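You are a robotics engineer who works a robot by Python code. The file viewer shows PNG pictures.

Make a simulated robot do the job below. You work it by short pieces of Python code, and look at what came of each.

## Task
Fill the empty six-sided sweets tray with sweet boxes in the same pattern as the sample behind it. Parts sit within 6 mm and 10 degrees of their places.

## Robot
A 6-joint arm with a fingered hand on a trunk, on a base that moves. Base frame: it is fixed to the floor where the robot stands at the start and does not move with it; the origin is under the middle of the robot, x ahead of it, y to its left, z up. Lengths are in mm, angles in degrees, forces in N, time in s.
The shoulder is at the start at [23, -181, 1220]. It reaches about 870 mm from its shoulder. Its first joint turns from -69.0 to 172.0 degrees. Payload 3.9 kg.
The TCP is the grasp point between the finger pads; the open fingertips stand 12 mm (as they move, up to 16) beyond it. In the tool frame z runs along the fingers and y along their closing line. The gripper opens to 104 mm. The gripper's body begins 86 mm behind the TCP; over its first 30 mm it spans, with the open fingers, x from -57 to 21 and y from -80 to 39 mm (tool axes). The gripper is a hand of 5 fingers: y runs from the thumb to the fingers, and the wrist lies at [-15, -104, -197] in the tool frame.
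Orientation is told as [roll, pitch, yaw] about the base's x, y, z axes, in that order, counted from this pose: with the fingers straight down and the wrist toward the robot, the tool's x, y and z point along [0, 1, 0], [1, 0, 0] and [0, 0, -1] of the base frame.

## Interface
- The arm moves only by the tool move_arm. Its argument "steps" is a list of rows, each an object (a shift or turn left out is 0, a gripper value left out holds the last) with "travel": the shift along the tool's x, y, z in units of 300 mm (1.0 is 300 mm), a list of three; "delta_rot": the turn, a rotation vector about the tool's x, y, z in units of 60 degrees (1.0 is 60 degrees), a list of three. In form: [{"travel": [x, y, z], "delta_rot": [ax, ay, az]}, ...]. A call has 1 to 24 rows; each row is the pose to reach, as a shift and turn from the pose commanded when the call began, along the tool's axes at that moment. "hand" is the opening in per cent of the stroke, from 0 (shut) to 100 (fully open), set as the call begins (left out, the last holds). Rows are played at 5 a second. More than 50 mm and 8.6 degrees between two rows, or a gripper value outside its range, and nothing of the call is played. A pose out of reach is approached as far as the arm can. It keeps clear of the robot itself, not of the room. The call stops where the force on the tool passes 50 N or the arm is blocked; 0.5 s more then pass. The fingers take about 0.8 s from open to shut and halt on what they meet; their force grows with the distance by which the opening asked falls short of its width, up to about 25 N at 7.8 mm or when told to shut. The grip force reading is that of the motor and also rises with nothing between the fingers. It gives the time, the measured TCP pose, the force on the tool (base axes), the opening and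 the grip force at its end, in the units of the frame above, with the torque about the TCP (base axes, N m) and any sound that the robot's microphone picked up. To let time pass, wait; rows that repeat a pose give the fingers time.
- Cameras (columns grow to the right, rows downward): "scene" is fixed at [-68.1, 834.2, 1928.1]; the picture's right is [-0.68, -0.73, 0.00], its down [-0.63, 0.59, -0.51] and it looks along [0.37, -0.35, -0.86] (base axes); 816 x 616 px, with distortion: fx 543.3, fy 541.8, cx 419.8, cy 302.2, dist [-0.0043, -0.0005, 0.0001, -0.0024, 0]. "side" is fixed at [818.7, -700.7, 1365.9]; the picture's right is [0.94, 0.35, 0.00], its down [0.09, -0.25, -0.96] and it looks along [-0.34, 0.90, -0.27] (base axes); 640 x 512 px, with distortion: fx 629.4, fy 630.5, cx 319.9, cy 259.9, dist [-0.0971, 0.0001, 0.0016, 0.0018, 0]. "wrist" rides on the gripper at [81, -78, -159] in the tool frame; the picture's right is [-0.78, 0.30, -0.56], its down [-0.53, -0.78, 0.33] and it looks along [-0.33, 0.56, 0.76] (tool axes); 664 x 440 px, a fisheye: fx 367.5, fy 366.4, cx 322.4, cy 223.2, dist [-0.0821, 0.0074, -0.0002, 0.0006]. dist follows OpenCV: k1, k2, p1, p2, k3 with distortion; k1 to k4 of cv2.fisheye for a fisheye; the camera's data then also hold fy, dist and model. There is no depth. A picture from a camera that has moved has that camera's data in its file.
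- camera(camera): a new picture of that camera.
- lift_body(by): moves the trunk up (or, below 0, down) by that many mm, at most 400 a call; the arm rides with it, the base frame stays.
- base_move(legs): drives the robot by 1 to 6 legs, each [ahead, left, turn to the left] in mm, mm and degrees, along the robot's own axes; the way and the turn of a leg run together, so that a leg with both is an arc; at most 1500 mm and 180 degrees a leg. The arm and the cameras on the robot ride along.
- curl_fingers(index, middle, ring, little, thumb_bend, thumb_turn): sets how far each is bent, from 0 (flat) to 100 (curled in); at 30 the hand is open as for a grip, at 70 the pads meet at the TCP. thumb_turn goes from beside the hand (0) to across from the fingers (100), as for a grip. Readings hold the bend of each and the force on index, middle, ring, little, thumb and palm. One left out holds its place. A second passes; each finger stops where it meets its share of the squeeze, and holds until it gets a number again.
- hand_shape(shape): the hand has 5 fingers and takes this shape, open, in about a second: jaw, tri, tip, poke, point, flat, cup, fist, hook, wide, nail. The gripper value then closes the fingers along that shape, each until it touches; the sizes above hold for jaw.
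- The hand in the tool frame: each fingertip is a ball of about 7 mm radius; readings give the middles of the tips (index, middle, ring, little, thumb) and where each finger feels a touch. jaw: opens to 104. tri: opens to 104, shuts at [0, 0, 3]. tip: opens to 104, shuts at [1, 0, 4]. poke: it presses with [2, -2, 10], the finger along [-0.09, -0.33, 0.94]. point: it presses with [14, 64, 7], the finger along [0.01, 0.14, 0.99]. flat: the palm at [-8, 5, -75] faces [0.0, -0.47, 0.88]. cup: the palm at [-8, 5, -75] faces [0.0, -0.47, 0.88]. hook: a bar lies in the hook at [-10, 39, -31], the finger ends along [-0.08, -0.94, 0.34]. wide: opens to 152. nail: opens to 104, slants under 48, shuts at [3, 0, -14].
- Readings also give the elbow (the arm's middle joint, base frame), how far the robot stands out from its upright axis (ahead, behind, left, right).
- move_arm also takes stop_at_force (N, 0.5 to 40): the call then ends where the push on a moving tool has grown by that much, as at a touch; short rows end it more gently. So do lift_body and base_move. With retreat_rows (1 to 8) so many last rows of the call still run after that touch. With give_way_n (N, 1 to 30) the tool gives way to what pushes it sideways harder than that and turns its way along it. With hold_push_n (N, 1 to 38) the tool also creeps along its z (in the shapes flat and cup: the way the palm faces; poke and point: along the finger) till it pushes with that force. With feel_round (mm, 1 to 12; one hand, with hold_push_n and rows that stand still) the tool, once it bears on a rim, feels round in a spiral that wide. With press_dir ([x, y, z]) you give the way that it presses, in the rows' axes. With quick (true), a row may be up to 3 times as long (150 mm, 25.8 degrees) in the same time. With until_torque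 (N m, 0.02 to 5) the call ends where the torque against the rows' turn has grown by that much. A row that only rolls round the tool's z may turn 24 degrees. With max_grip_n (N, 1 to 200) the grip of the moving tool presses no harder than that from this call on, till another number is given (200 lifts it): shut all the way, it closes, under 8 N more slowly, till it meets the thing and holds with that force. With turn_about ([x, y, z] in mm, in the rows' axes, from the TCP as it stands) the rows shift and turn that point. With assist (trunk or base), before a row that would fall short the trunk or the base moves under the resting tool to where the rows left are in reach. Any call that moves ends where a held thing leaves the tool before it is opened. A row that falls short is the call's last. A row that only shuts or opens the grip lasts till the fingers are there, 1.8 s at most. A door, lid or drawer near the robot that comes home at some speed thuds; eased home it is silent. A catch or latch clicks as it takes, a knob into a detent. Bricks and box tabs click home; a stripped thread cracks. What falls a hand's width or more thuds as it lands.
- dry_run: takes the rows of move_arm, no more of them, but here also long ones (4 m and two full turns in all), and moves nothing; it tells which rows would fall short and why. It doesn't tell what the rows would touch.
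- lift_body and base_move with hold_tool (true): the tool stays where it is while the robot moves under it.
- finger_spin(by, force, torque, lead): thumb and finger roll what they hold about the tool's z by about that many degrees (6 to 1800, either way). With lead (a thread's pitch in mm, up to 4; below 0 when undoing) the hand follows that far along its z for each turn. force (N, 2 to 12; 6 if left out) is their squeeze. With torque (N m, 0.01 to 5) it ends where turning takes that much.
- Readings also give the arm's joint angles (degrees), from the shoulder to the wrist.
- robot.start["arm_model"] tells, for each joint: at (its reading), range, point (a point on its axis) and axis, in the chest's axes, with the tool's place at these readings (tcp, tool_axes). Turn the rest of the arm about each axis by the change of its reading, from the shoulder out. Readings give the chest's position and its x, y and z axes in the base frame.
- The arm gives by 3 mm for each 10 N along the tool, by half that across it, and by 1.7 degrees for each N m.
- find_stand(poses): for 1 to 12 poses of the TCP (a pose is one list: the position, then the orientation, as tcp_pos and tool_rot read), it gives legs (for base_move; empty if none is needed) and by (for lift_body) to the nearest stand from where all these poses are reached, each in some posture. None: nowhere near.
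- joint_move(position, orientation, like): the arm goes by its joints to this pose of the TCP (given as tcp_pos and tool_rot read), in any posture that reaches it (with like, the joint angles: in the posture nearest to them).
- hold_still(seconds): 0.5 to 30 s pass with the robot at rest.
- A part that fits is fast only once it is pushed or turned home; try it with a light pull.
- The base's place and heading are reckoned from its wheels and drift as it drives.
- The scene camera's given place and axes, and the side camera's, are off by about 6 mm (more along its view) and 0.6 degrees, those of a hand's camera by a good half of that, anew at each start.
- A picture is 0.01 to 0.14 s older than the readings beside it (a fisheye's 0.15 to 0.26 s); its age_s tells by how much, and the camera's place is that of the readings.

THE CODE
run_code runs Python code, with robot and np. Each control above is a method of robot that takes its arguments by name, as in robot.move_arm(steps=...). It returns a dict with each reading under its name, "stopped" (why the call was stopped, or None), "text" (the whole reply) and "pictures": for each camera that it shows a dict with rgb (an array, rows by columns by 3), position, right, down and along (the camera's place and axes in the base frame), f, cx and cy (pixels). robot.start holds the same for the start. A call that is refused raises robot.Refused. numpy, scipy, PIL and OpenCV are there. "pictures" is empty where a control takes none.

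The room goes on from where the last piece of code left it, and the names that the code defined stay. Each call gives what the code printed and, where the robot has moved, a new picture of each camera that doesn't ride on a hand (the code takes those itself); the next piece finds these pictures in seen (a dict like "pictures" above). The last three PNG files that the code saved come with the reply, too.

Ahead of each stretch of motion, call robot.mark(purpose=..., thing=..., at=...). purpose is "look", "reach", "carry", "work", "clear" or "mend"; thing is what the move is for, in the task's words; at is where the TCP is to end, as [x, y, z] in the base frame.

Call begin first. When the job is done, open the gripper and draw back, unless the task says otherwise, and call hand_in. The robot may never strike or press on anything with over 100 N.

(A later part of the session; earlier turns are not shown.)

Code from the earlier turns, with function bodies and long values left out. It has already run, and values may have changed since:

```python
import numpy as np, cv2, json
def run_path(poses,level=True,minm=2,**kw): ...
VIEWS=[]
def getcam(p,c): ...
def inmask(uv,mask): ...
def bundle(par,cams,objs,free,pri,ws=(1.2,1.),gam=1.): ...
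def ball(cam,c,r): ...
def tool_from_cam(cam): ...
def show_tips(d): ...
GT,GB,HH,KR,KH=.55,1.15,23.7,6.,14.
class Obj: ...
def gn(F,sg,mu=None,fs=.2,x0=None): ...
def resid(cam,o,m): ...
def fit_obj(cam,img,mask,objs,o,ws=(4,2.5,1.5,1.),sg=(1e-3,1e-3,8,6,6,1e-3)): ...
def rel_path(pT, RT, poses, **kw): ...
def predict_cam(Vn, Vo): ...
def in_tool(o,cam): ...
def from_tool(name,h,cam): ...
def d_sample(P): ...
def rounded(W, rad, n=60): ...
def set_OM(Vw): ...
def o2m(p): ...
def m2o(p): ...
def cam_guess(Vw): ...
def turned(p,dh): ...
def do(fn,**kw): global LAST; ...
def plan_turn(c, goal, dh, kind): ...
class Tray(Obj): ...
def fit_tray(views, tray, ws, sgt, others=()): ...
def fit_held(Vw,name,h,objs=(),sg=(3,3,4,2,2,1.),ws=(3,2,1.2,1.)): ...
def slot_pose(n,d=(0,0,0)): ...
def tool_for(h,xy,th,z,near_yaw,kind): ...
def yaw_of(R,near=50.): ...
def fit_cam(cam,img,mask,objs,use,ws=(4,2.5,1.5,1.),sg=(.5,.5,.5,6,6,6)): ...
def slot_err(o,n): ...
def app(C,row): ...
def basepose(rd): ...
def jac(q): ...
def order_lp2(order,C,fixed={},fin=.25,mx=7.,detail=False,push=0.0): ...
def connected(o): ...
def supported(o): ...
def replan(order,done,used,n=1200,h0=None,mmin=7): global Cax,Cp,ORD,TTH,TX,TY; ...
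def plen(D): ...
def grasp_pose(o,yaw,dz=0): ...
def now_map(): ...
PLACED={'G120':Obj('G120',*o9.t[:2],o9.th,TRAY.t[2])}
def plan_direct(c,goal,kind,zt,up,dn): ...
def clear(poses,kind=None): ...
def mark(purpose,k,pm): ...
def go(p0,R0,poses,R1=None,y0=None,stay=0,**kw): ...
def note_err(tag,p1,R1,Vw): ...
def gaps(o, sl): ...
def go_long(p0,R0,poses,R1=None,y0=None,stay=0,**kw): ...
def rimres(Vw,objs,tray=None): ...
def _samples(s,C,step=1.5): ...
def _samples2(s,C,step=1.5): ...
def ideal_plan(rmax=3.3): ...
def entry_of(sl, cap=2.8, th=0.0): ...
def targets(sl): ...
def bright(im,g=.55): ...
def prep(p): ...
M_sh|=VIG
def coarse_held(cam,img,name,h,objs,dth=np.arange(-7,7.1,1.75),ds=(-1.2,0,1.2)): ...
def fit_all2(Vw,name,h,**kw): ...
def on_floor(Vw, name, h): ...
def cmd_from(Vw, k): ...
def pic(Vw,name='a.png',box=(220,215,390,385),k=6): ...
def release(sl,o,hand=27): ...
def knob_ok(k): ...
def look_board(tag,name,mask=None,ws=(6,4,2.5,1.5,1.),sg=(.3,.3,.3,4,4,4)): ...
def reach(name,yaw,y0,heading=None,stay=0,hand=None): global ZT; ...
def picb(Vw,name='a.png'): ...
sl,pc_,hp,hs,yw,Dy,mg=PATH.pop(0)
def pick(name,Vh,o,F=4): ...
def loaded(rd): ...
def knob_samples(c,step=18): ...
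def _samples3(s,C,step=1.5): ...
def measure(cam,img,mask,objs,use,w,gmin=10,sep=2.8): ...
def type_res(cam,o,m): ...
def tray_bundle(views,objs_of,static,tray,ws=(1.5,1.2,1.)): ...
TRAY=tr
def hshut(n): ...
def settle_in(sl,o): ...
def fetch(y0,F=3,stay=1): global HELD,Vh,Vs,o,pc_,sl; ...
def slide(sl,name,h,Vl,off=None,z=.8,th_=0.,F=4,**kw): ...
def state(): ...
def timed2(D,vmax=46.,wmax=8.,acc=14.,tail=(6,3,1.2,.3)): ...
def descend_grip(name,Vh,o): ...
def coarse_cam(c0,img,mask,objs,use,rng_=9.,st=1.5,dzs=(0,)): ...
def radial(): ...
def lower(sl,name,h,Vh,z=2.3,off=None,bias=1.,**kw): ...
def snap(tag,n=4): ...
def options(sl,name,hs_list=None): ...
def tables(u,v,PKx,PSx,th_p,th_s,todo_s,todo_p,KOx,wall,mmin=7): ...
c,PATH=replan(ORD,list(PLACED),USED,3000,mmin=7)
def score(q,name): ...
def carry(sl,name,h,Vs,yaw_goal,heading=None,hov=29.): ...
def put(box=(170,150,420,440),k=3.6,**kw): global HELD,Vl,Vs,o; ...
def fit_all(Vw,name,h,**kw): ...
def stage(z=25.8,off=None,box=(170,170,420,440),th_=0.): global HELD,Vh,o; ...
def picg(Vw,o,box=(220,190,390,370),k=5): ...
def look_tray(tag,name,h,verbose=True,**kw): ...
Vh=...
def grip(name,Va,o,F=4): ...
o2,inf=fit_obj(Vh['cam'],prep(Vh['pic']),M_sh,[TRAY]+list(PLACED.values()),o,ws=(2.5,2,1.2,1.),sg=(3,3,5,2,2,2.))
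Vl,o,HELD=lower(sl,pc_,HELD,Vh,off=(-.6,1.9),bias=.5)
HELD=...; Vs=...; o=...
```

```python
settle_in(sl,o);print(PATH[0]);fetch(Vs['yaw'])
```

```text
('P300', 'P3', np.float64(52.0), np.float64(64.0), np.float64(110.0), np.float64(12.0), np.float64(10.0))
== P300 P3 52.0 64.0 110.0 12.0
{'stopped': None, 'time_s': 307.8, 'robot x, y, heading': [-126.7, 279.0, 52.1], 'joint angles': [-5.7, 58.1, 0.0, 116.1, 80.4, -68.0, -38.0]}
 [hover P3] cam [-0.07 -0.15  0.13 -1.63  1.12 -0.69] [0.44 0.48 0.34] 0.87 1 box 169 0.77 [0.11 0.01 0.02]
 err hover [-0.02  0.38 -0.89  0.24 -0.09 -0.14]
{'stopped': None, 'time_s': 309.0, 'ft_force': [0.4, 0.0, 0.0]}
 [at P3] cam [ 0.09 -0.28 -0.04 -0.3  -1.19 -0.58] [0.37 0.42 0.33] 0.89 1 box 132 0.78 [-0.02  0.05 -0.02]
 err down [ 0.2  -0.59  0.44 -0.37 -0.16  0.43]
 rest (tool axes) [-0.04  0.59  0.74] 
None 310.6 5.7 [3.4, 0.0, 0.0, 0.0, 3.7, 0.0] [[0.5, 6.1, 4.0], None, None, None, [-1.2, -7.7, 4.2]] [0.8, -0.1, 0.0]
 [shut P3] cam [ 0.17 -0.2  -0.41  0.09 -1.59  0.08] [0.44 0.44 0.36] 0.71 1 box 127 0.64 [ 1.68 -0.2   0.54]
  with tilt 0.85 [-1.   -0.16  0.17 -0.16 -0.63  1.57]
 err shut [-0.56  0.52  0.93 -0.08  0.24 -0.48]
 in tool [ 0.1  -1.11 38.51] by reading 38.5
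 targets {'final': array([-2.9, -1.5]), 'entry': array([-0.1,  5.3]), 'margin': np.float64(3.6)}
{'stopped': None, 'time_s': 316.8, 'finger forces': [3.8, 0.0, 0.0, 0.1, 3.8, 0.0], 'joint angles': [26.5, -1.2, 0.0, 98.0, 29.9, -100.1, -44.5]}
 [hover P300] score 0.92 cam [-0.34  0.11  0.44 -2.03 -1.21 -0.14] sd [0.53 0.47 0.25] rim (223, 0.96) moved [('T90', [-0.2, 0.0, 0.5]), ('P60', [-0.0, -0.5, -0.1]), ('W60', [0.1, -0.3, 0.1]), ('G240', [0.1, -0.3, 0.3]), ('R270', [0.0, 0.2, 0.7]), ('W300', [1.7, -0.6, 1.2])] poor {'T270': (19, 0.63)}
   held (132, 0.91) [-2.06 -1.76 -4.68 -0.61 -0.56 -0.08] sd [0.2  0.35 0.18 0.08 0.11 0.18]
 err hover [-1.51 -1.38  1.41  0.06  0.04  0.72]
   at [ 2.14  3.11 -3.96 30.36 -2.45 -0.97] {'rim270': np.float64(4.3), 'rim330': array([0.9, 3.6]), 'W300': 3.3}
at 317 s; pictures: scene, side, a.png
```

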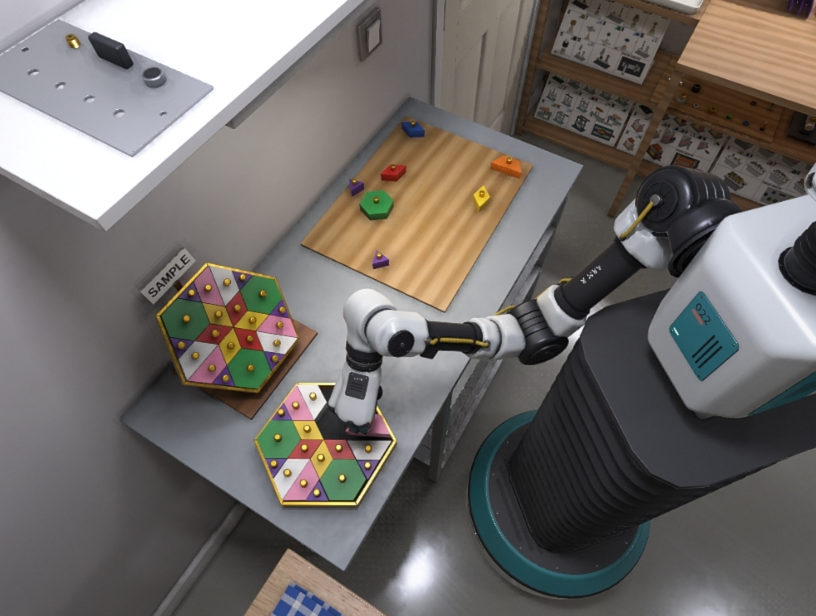

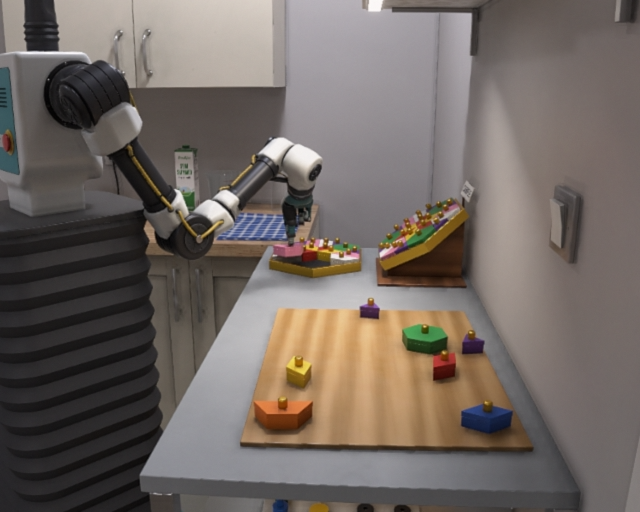

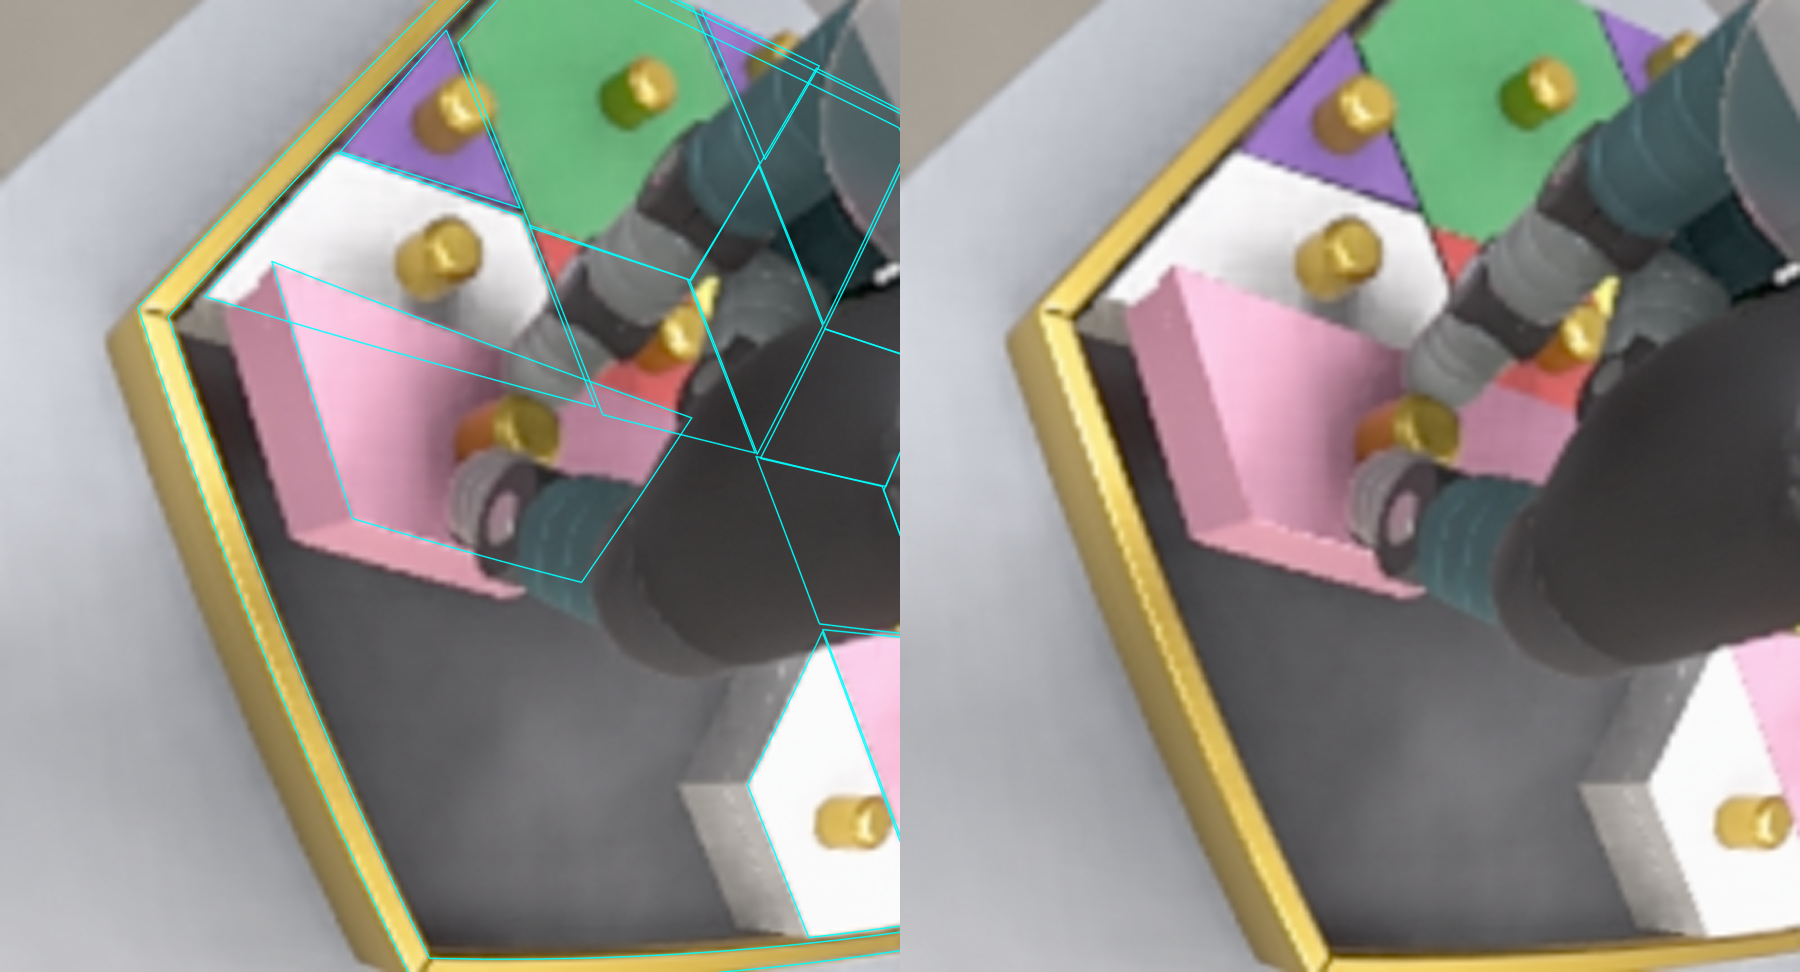

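```python
put()
```

```text
entry [-0.8  4.1] margin 3.64
{'stopped': None, 'time_s': 319.4, 'ft_force': [-0.3, -1.5, -0.2], 'finger forces': [3.5, 0.0, 0.0, 0.1, 3.6, 0.0]}
 [low P300] score 0.89 cam [-0.11 -0.21 -0.03  0.22 -0.9   0.16] sd [0.41 0.4  0.25] rim (190, 0.92) moved [('Y90', [-0.1, -0.4, 0.3])] poor {}
   held (76, 0.99) [ 0.88  2.13  1.77  0.39 -0.18  0.01] sd [0.44 0.43 0.3  0.1  0.11 0.1 ]
 err low [-2.27  0.81 -1.05  0.01  0.03 -0.28]
   at [-3.21  2.48  1.47  1.28  1.44  1.82] {'rim270': np.float64(4.7), 'rim330': array([4.1, 5.2]), 'R270': 0.5, 'W300': 1.1}
{'stopped': None, 'time_s': 320.7, 'ft_force': [0.8, -0.4, 0.7], 'finger forces': [3.4, 0.0, 0.0, 0.0, 3.8, 0.1]}
 [home P300] score 0.87 cam [-0.08  0.08  0.04  0.91 -1.51 -0.06] sd [0.44 0.44 0.31] rim (167, 0.85) moved [('Y90', [-0.0, -0.4, 0.4]), ('G240', [0.3, -0.2, -0.3]), ('W300', [1.9, -0.9, 0.8])] poor {}
   held (69, 0.99) [-0.63 -1.97  3.37  0.86  0.47  0.02] sd [0.88 0.74 0.45 0.17 0.19 0.1 ]
 err slide [-0.37 -0.72  1.12 -0.26  0.27  0.23]
   at [-1.96 -0.63  3.59  1.96 -1.32 -1.41] want [-2.9 -1.5] {'rim270': np.float64(1.1), 'rim330': array([0.4, 2.9]), 'R270': 2.9, 'W300': 0.8}
{'G120': [-0.5, 0.5, -0.0], 'T150': [-0.4, 1.0, 0.2], 'T90': [-2.1, 0.4, 0.4], 'W180': [-0.3, 1.3, 0.2], 'P180': [-0.9, 1.4, 0.3], 'T210': [-2.8, 3.1, 0.7], 'R150': [-1.6, 1.6, 0.6], 'Y90': [-2.9, -0.4, -0.1], 'P60': [-2.8, 0.9, 0.9], 'W60': [-2.8, 1.4, 0.5], 'Y210': [-1.7, 1.7, 0.1], 'G240': [-1.0, 2.6, 0.5], 'T270': [-3.0, 0.1, 2.0], 'R270': [-2.4, 1.7, 0.2], 'W300': [-3.9, -0.1, 1.9]}
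at 321 s; pictures: scene, side, a.png
```

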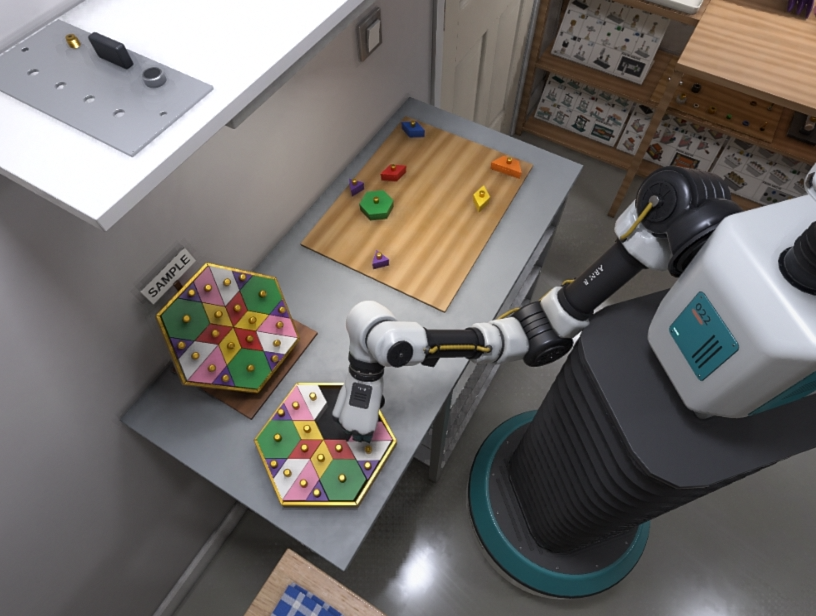

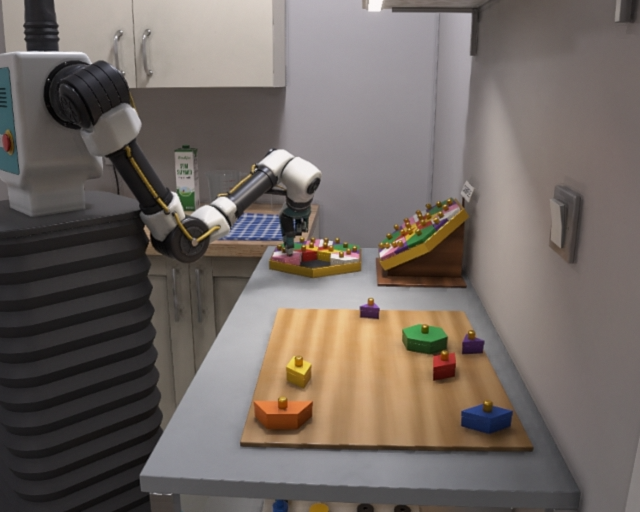

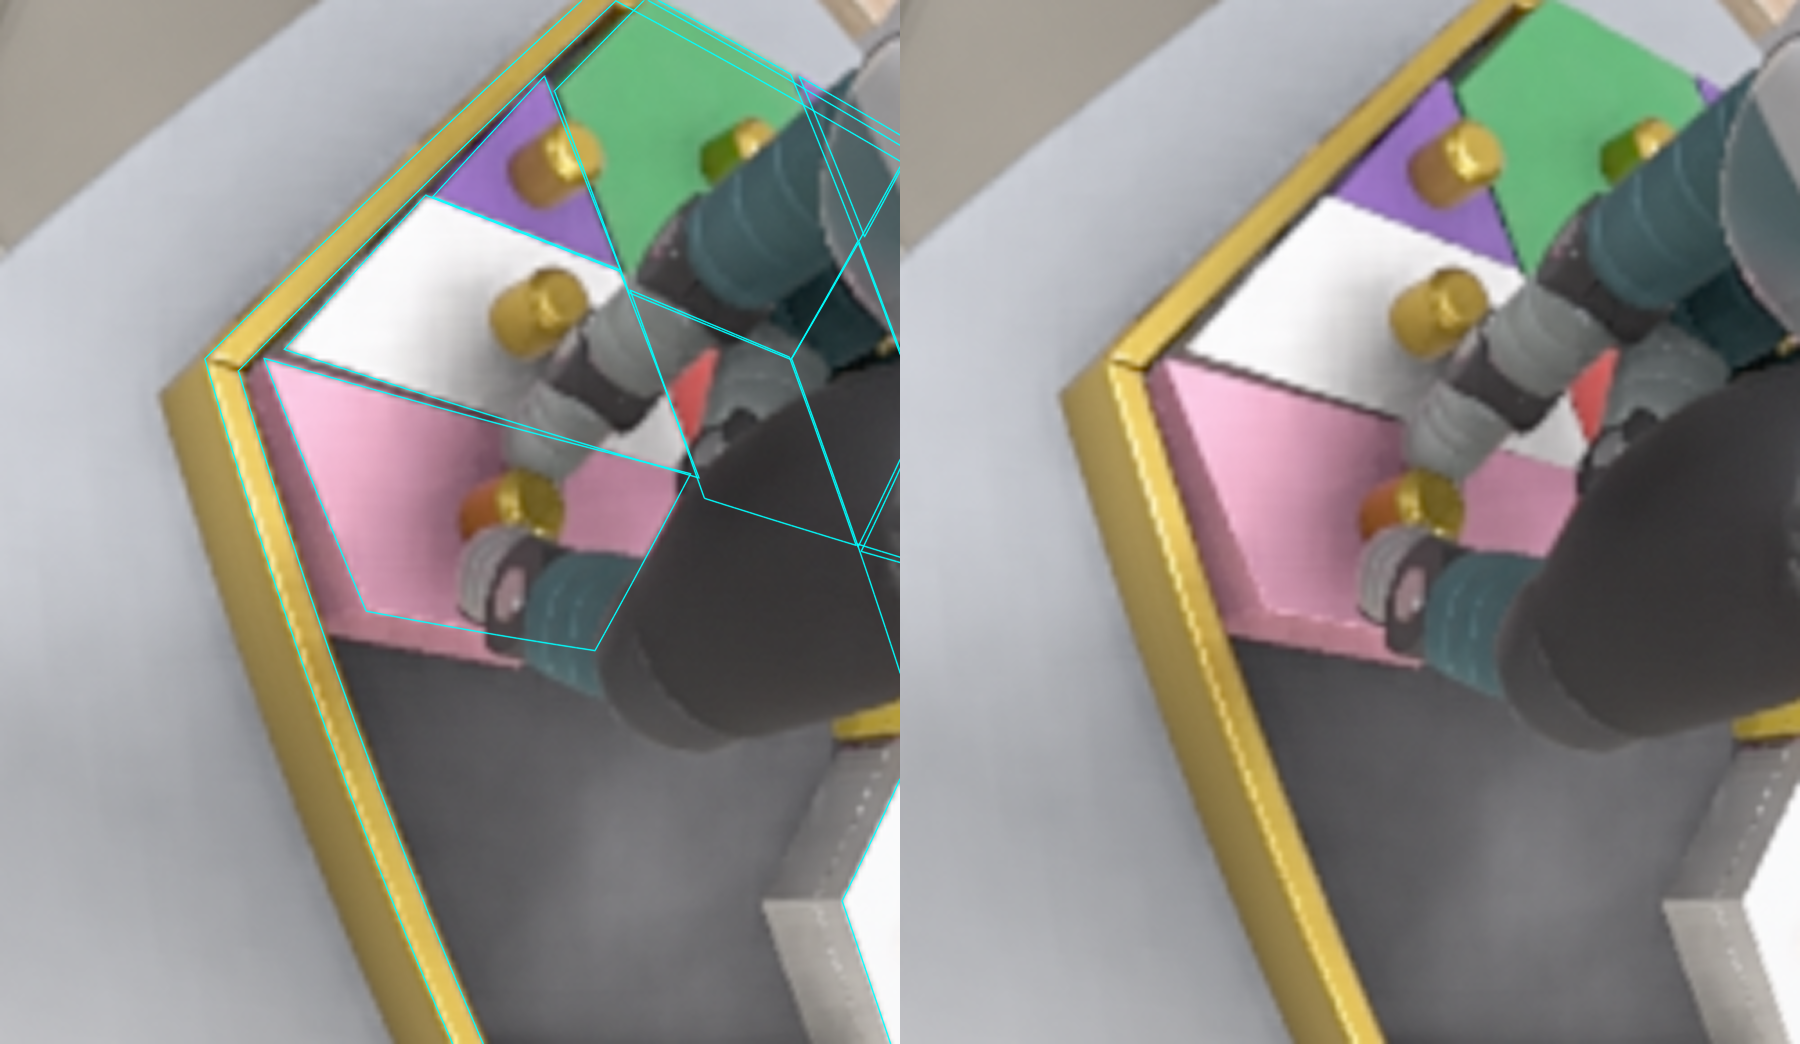

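```python
Vs,o,HELD=slide(sl,pc_,HELD,Vs,z=.6,off=(-2.3,-.7),th_=.3);state()
if Vs['ok'] and abs(slot_err(o,sl)[2])<3:
    settle_in(sl,o);print(PATH[0]);fetch(Vs['yaw'])
else: pic(Vs,box=(170,150,420,440),k=3.6)
```

```text
{'stopped': None, 'time_s': 321.5, 'ft_force': [0.4, 0.1, -0.2], 'finger forces': [3.8, 0.1, 0.0, 0.1, 3.4, 0.0]}
 [home P300] score 0.88 cam [-0.35  0.23  0.66 -0.38  1.35 -0.36] sd [0.44 0.4  0.3 ] rim (167, 0.87) moved [('G240', [-0.1, 0.0, 0.3]), ('R270', [-0.2, 0.1, 0.4]), ('W300', [-0.1, -0.1, 0.3])] poor {}
   held (67, 0.91) [ 0.94  1.39  0.97 -0.3  -0.27 -0.02] sd [0.28 0.36 0.24 0.09 0.11 0.1 ]
 err slide [-0.62  0.84  0.72  0.25 -0.5   0.68]
   at [-3.72 -1.47  1.95  1.32  1.4   0.52] want [-2.3 -0.7] {'rim270': np.float64(0.5), 'rim330': array([2.2, 3.5]), 'R270': 2.5, 'W300': 1.0}
{'G120': [-0.5, 0.5, -0.0], 'T150': [-0.4, 1.0, 0.2], 'T90': [-2.1, 0.4, 0.4], 'W180': [-0.3, 1.3, 0.2], 'P180': [-0.9, 1.4, 0.3], 'T210': [-2.7, 3.1, 0.7], 'R150': [-1.6, 1.6, 0.6], 'Y90': [-2.9, -0.4, -0.1], 'P60': [-2.8, 0.8, 1.0], 'W60': [-2.8, 1.3, 0.1], 'Y210': [-1.7, 1.7, 0.1], 'G240': [-1.3, 2.7, 0.4], 'T270': [-3.2, 0.2, 1.6], 'R270': [-2.7, 1.9, -0.1], 'W300': [-4.2, -0.1, 1.8]}
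('T330', 'T5', np.float64(64.0), np.float64(64.0), np.float64(120.0), np.float64(-19.0), np.float64(10.0))
== T330 T5 64.0 64.0 120.0 -19.0
{'stopped': None, 'time_s': 326.1, 'robot x, y, heading': [-123.9, 282.3, 63.9], 'joint angles': [4.9, 65.4, 0.0, 82.9, 97.8, -75.0, -65.1]}
 [hover T5] cam [ 0.07  0.11  0.04 -3.68 -0.51 -3.29] [0.92 0.94 1.04] 0.8 0 box 93 0.81 [-0.    0.01  0.  ]
 err hover [-0.3  -5.38 -0.45 -0.54  0.08 -0.07]
{'stopped': None, 'time_s': 327.4, 'ft_force': [0.4, 0.7, 1.1]}
 [at T5] cam [ 0.01  0.04  0.02 -0.07 -1.2  -1.79] [0.63 0.62 0.82] 0.78 0 box 79 0.75 [-0.07  0.02 -0.01]
 err down [-1.79 -1.3   1.01  0.45  0.16  0.02]
 rest (tool axes) [-2.21  0.21  1.32] fix
None 329.2 6.4 [4.2, 0.1, 0.0, 0.1, 4.4, 0.1] [[0.5, 5.0, 4.9], None, None, None, [0.6, -7.8, 3.7]] [0.0, -0.7, 1.7]
 [shut T5] cam [ 0.19  0.04 -0.29  1.05  1.16  0.21] [0.62 0.58 0.83] 0.85 0 box 71 0.88 [ 0.87 -0.14  0.03]
 err shut [ 0.71  1.2  -0.15 -0.09  0.09 -0.31]
 in tool [ 0.82 -1.72 38.63] by reading 36.6
 targets {'final': array([-0.7, -3.2]), 'entry': array([-1.8,  2.3]), 'margin': np.float64(3.6)}
{'stopped': None, 'time_s': 332.8, 'finger forces': [4.0, 0.0, 0.0, 0.0, 4.1, 0.0], 'joint angles': [21.5, -2.0, 0.0, 103.9, 18.2, -93.3, -28.7]}
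  multi-start (0.8754119318181818, (0, 4))
 [hover T330] score 0.88 cam [ 0.12 -0.14 -0.26 -1.12  5.59  0.12] sd [0.52 0.46 0.18] rim (278, 0.9) moved [('W180', [-1.0, -0.2, 0.5]), ('P180', [0.5, 0.1, 0.5]), ('T210', [1.1, -0.5, 0.4]), ('G240', [-0.1, -0.1, 0.5]), ('R270', [0.1, 0.8, -0.1]), ('W300', [-0.1, 0.3, -0.2]), ('P300', [-0.6, 0.4, 0.5])] poor {'W180': (36, 0.64)}
   held (67, 0.78) [-3.04 -1.36  0.07  0.27 -0.08  0.04] sd [0.33 0.56 0.39 0.12 0.13 0.2 ]
 err hover [ 2.    5.04  0.45 -0.02 -0.24 -0.2 ]
   at [-4.46  6.23 -0.17 29.53 -3.4  -0.65] {'P300': 3.0}
at 333 s; pictures: scene, side, a.png
```

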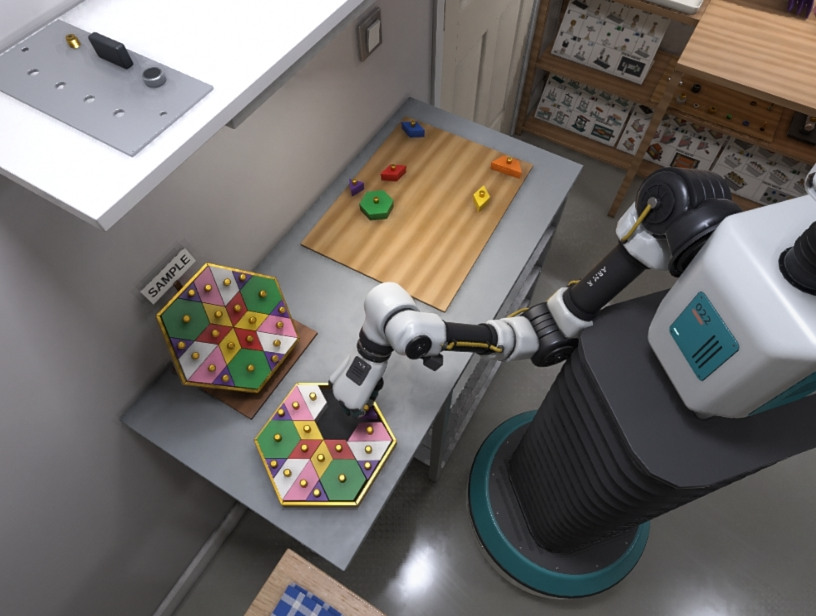

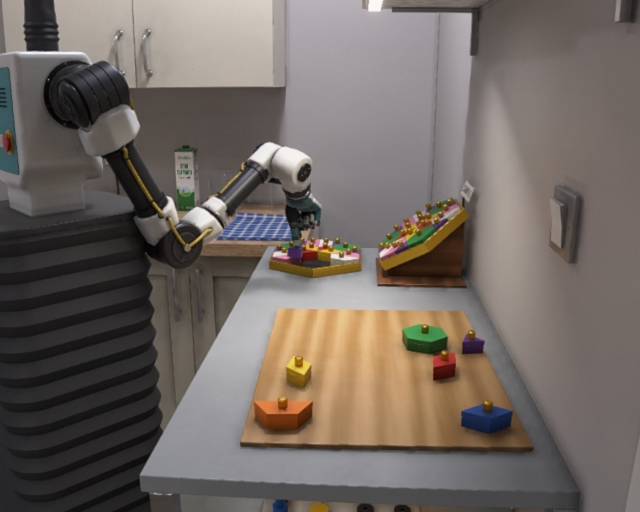

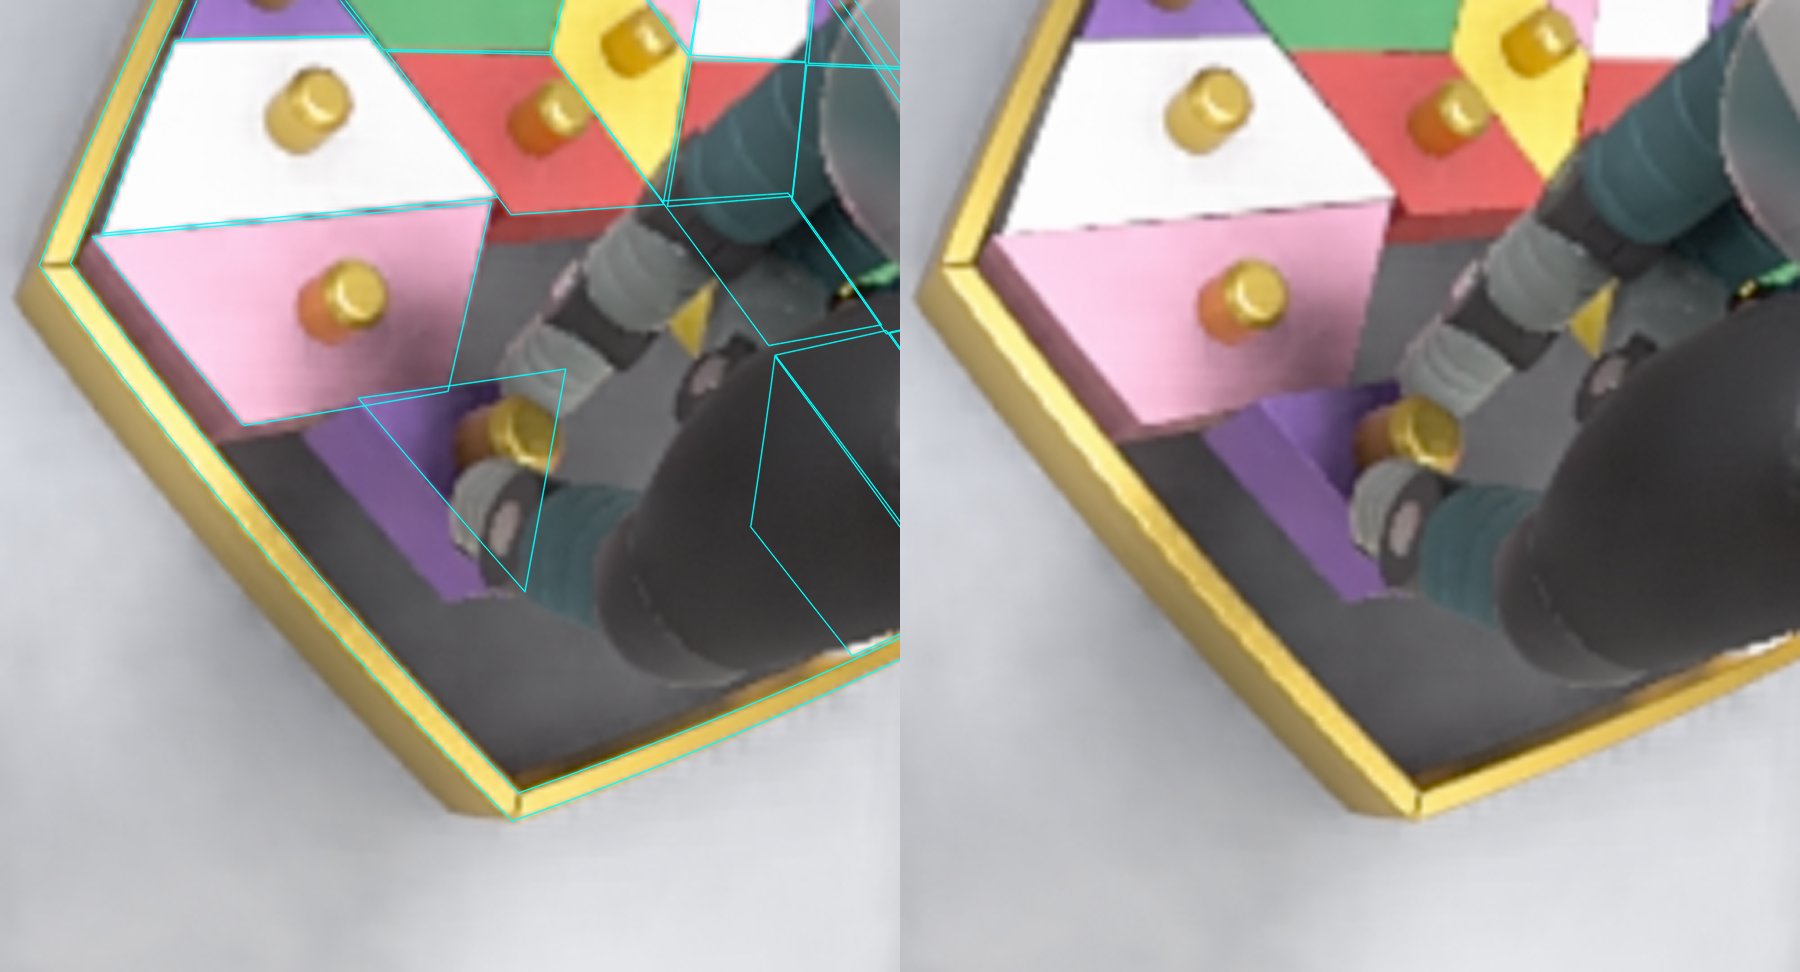

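```python
put()
```

```text
entry [-2.  2.] margin 3.6
{'stopped': None, 'time_s': 335.1, 'ft_force': [0.0, -0.3, -0.3], 'finger forces': [4.0, 0.1, 0.0, 0.1, 4.2, 0.0]}
 [low T330] score 0.85 cam [-0.08 -0.08 -0.1   1.47 -0.43 -0.47] sd [0.38 0.3  0.12] rim (337, 0.85) moved [('P180', [-0.2, 0.2, 0.4])] poor {'T5': (32, 0.59), 'W180': (36, 0.67), 'T210': (33, 0.64)}
   held (32, 0.59) [-0.14 -1.17  1.26 -0.01  0.11  0.01] sd [1.26 1.23 0.78 0.17 0.2  0.1 ]
 err low [-0.3  -0.15 -0.45  0.04  0.26 -0.13]
   at [-2.57  2.75  1.13  1.87 -0.36 -0.85] {'rim330': array([4.3, 5.1]), 'P300': 3.9}
{'stopped': None, 'time_s': 337.1, 'ft_force': [1.5, 0.6, 0.5], 'finger forces': [4.9, 0.0, 0.1, 0.0, 3.8, 0.1]}
 [home T330] score 0.84 cam [ 0.09 -0.02 -0.25  0.32 -1.08  0.39] sd [0.41 0.31 0.15] rim (322, 0.82) moved [('T150', [0.3, -0.1, -0.3])] poor {'T210': (32, 0.69)}
   held (33, 0.76) [-0.41 -1.82  0.44  0.66  0.45  0.01] sd [2.07 1.97 0.82 0.22 0.25 0.1 ]
 err slide [-0.41 -0.7  -0.07  0.21 -0.47  0.1 ]
   at [-0.08 -2.03  0.55  0.75 -0.85 -2.13] want [-0.7 -3.2] {'rim330': array([-0.1,  0.2]), 'P300': 3.3}
{'G120': [-0.5, 0.5, -0.0], 'T150': [0.1, 0.8, 0.7], 'T90': [-2.1, 0.4, 0.4], 'W180': [-1.0, 1.5, -0.5], 'P180': [-1.8, 2.2, 0.4], 'T210': [-3.1, 3.0, 1.7], 'R150': [-1.6, 1.6, 0.6], 'Y90': [-2.9, -0.4, -0.1], 'P60': [-2.8, 0.8, 1.0], 'W60': [-2.8, 1.3, 0.1], 'Y210': [-2.0, 2.0, 0.0], 'G240': [-1.7, 2.8, 0.4], 'T270': [-3.3, 0.3, 2.0], 'R270': [-2.5, 2.7, 0.0], 'W300': [-4.1, 0.1, 1.8], 'P300': [-4.1, -0.9, 1.4]}
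at 337 s; pictures: scene, side, a.png
```

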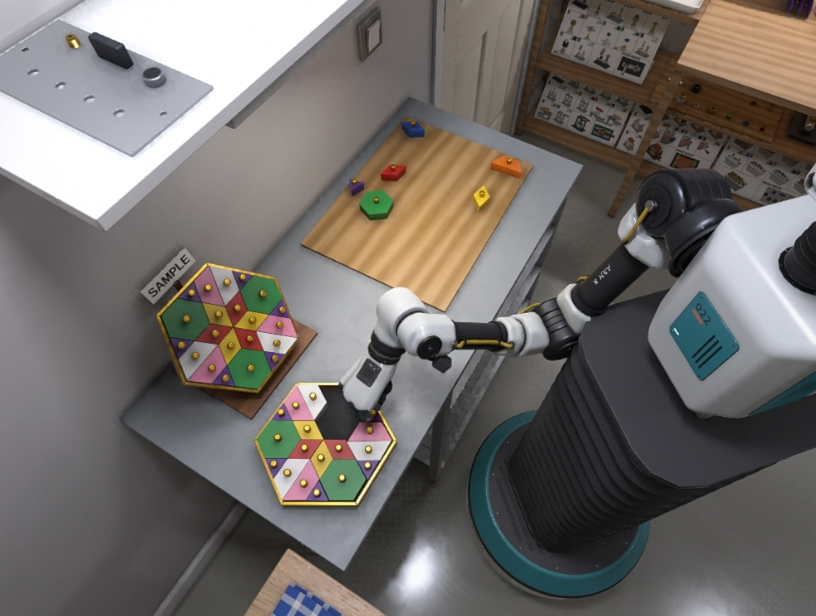

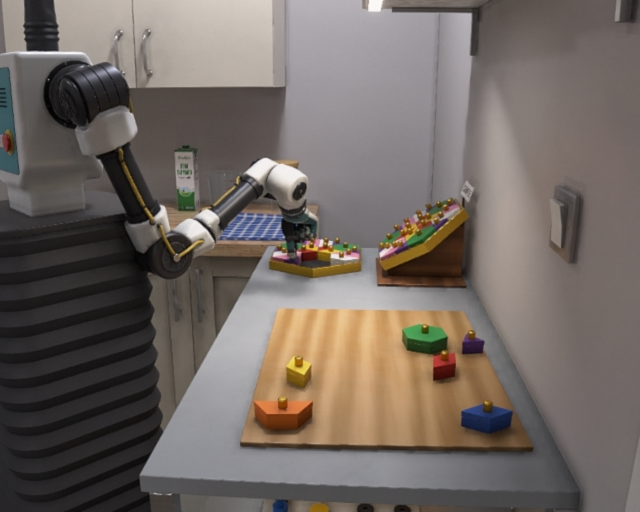

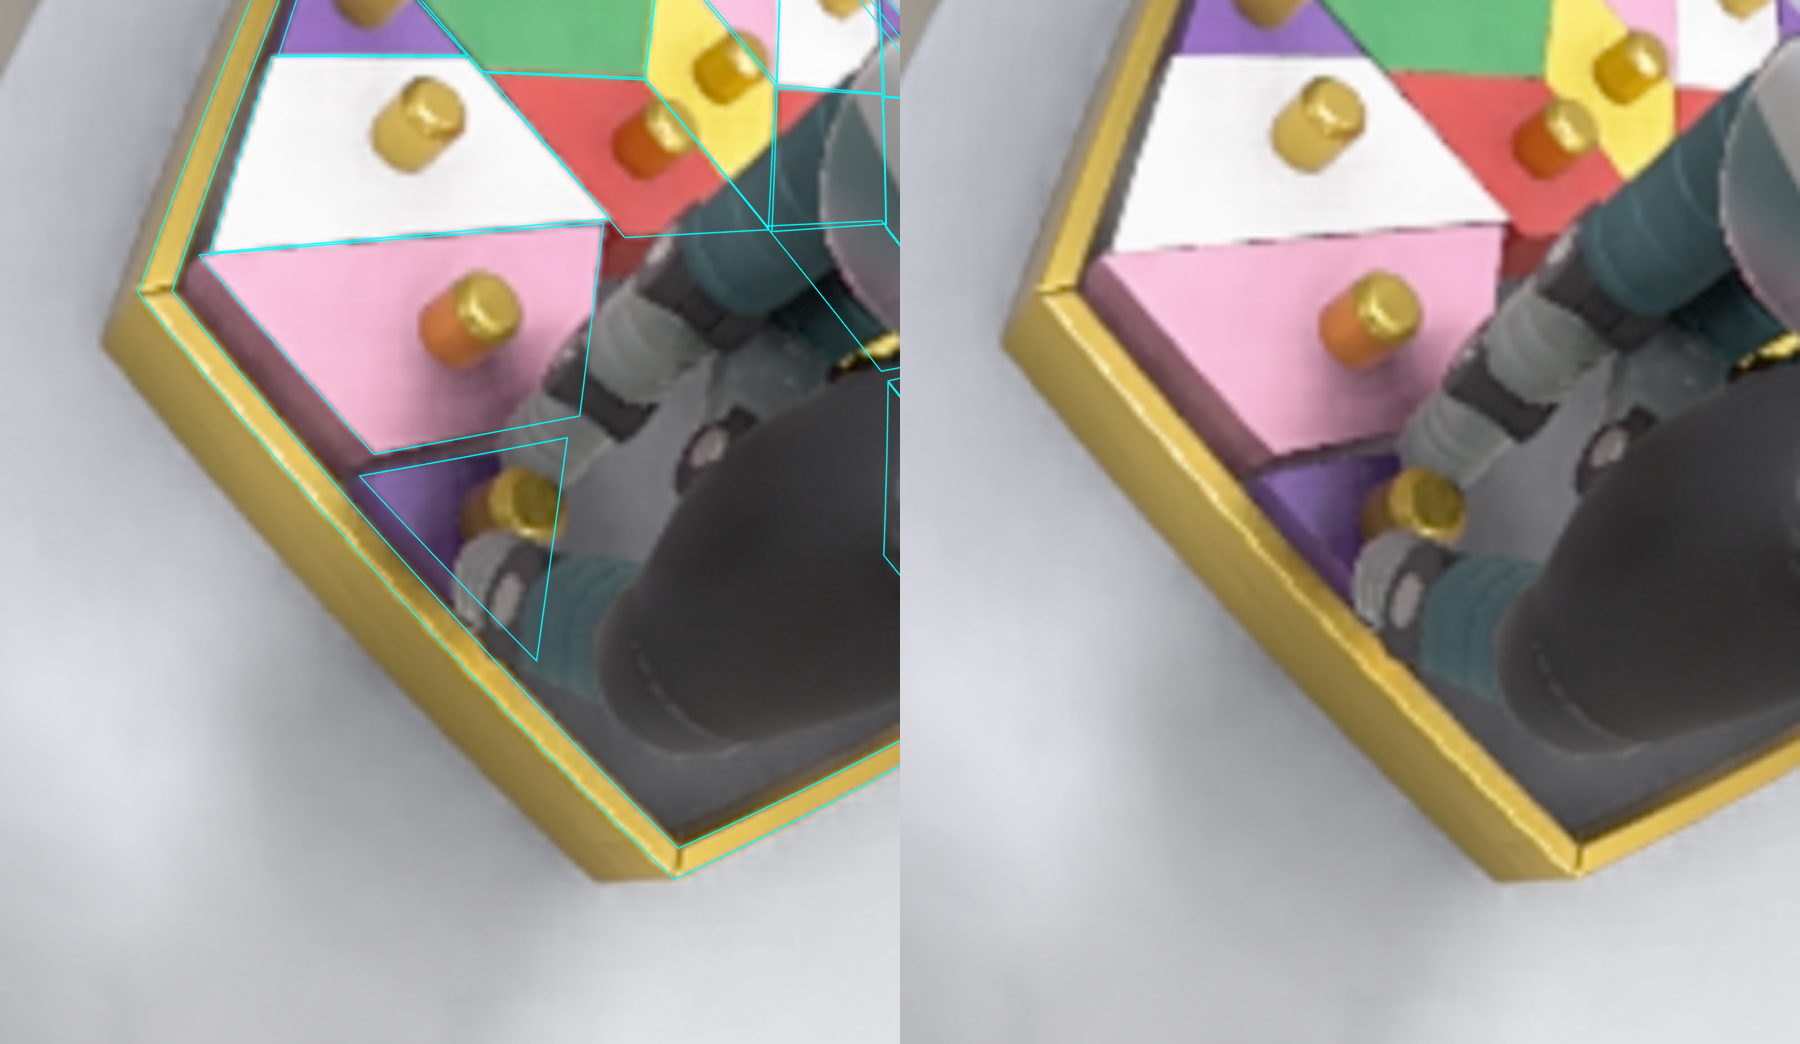

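```python
settle_in(sl,o);print(PATH[0]);fetch(Vs['yaw'])
```

```text
('T30', 'T3', np.float64(64.0), np.float64(64.0), np.float64(25.0), np.float64(20.0), np.float64(7.0))
== T30 T3 64.0 64.0 25.0 20.0
{'stopped': None, 'time_s': 343.2, 'robot x, y, heading': [-123.9, 282.3, 63.9], 'joint angles': [10.4, 61.7, 0.0, 61.3, 48.8, -50.9, 18.7]}
 [hover T3] cam [ 0.22  0.26  0.1   0.58 -1.9   3.18] [0.23 0.3  0.17] 0.86 2 box 113 0.85 [-0.03  0.03  0.  ]
 err hover [ 1.91 -3.57 -4.49 -0.51  0.58 -0.23]
{'stopped': None, 'time_s': 344.4, 'ft_force': [0.1, 0.0, 0.5]}
 [at T3] cam [ 0.17  0.2   0.06  1.9  -0.93 -1.9 ] [0.24 0.27 0.21] 0.85 1 box 85 0.81 [0.05 0.03 0.07]
 err down [-0.8   0.9   2.95  0.22  0.17  0.02]
 rest (tool axes) [-1.12  0.41  3.24] fix
None 345.7 8.4 [3.0, 0.0, 0.0, 0.0, 2.9, 0.0] [[-0.5, 5.4, 4.2], None, None, None, [-0.2, -6.8, 3.7]] [0.1, -0.2, -0.4]
 [shut T3] cam [-0.2   0.1  -0.17  0.19  1.13 -2.66] [0.26 0.31 0.27] 0.72 1 box 68 0.82 [ 2.89 -0.28  0.19]
 err shut [-1.59  1.22  2.22  0.41 -0.27  0.01]
 in tool [-2.   -0.28 41.58] by reading 39.5
 targets {'final': array([-0.7,  3.2]), 'entry': array([-1.8, -2.3]), 'margin': np.float64(3.6)}
{'stopped': None, 'time_s': 350.6, 'finger forces': [2.8, 0.1, 0.0, 0.0, 2.6, 0.0], 'joint angles': [27.0, -7.0, 0.0, 88.5, -20.7, -80.6, 21.2]}
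 [hover T30] score 0.86 cam [ 0.06  0.03 -0.06 -0.48 -0.04  0.18] sd [0.35 0.33 0.18] rim (167, 0.92) moved [('G120', [-0.1, 0.1, 0.6]), ('T150', [-0.7, 0.4, 1.1]), ('T90', [0.5, 0.3, -0.1]), ('P180', [0.0, 0.1, -0.5]), ('T210', [-0.8, -0.4, -0.6]), ('R150', [0.0, 0.0, 0.6]), ('Y90', [0.3, 1.1, -0.5]), ('P60', [-0.5, 0.1, -0.3]), ('T270', [-0.8, -0.0, -0.6]), ('P300', [-0.2, -0.2, -0.5]), ('T330', [-0.6, 0.1, 1.6])] poor {'R150': (19, 0.68), 'T330': (95, 0.59)}
   held (59, 0.73) [ 1.55  0.44 -1.15  0.06 -0.15  0.03] sd [0.6  0.41 0.47 0.15 0.12 0.2 ]
 err hover [-2.03 -0.28 -3.05 -0.21 -0.05 -0.08]
   at [-2.47 -4.3  -1.22 26.    1.39 -0.03] {'rim30': array([4.7, 5.6]), 'W60': 4.0}
at 351 s; pictures: scene, side, a.png
```

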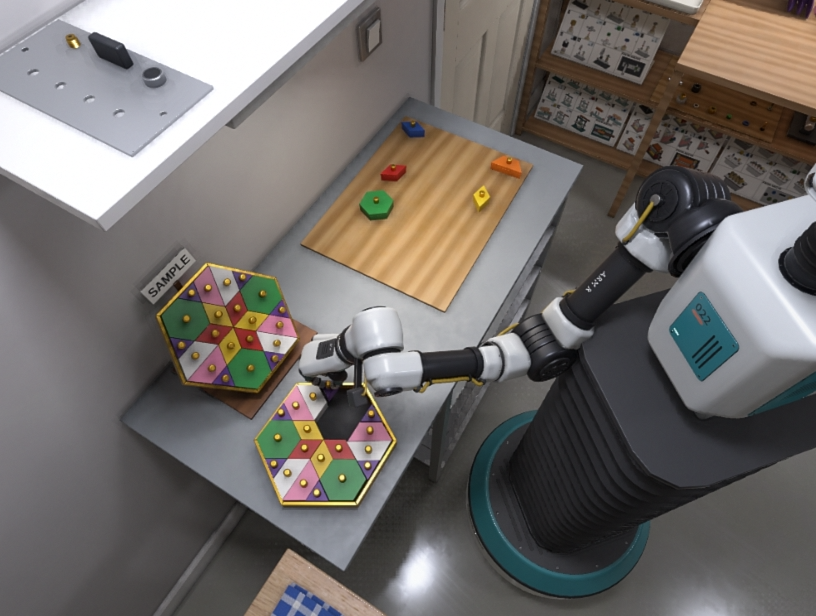

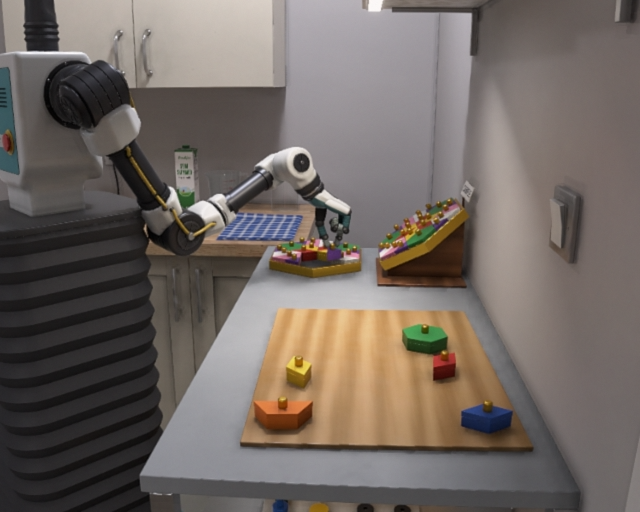

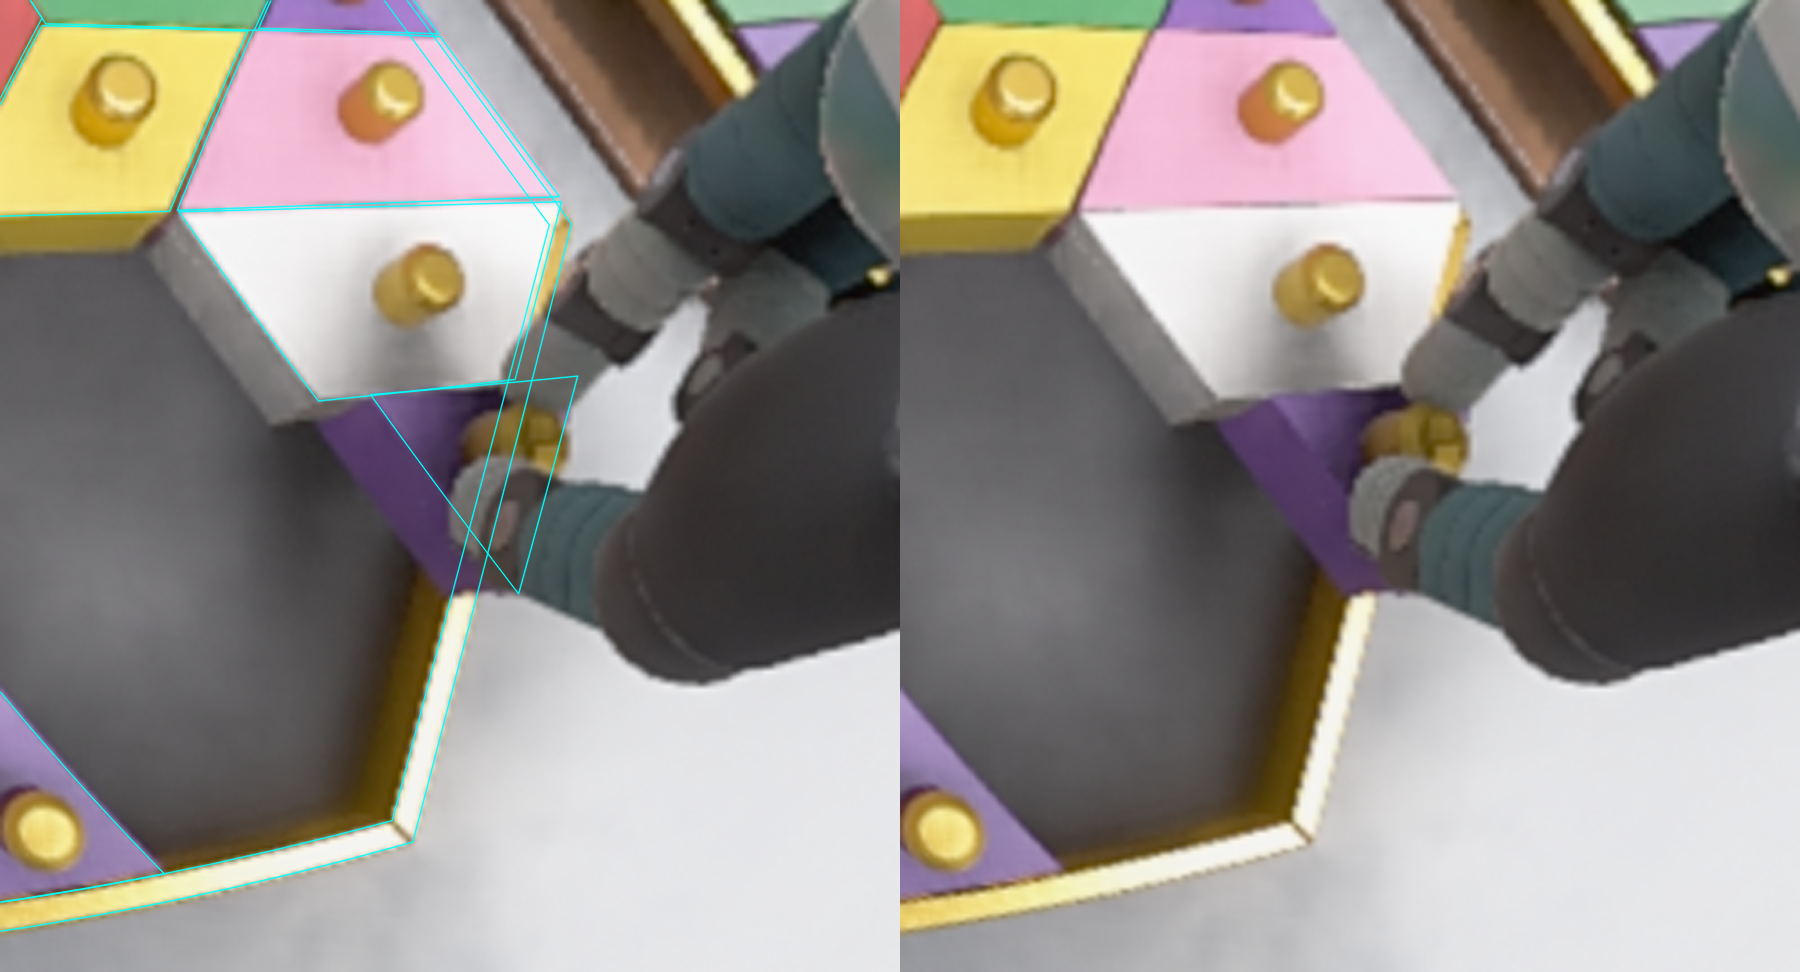

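```python
cam=Vh['cam'];ray=o.w(np.array([0,0,HH]))-cam.t;ray/=-ray[2]
for dz in (0,1,2,3):
    o1=o.moved(np.r_[0,0,0,-ray*dz]);o2,inf=fit_obj(cam,prep(Vh['pic']),M_sh,[TRAY]+list(PLACED.values()),o1,ws=(2.5,2,1.2,1.),sg=(3,3,5,2,2,.1));print(dz,inf['n'],inf['inl'],inf['med'],in_tool(o2,cam)[0].round(2),slot_err(o2,sl))
    if dz==2: keep=o2
for V in VIEWS[-4:]: print(V['tag'],V['read']['tcp_pos'],tool_from_cam(V['cam'])[0].round(1))
picg(Vh,keep)
```

```text
0 53 0.73 0.17 [-1.540e+00 -4.000e-02  4.154e+01] [-2.480e+00 -4.310e+00 -1.190e+00  2.601e+01  1.440e+00 -1.000e-02]
1 56 0.8 0.17 [-1.09 -0.34 40.53] [-2.76 -4.77 -0.97 27.01  1.84 -0.15]
2 56 0.81 0.19 [-0.75 -0.7  39.53] [-2.91 -5.24 -0.94 28.01  1.99 -0.25]
3 53 0.79 0.15 [-0.26 -0.99 38.53] [-3.23 -5.7  -0.58 29.01  2.29 -0.3 ]
hover T3 [711.2, 311.6, 974.1] [715.6 316.8 969.4]
at T3 [708.9, 316.4, 959.5] [712.9 321.3 957.2]
shut T3 [709.9, 317.1, 957.8] [711.9 321.9 957.1]
hover T30 [325.1, 694.9, 985.9] [325.2 698.2 984.5]
at 351 s; pictures: a.png
```

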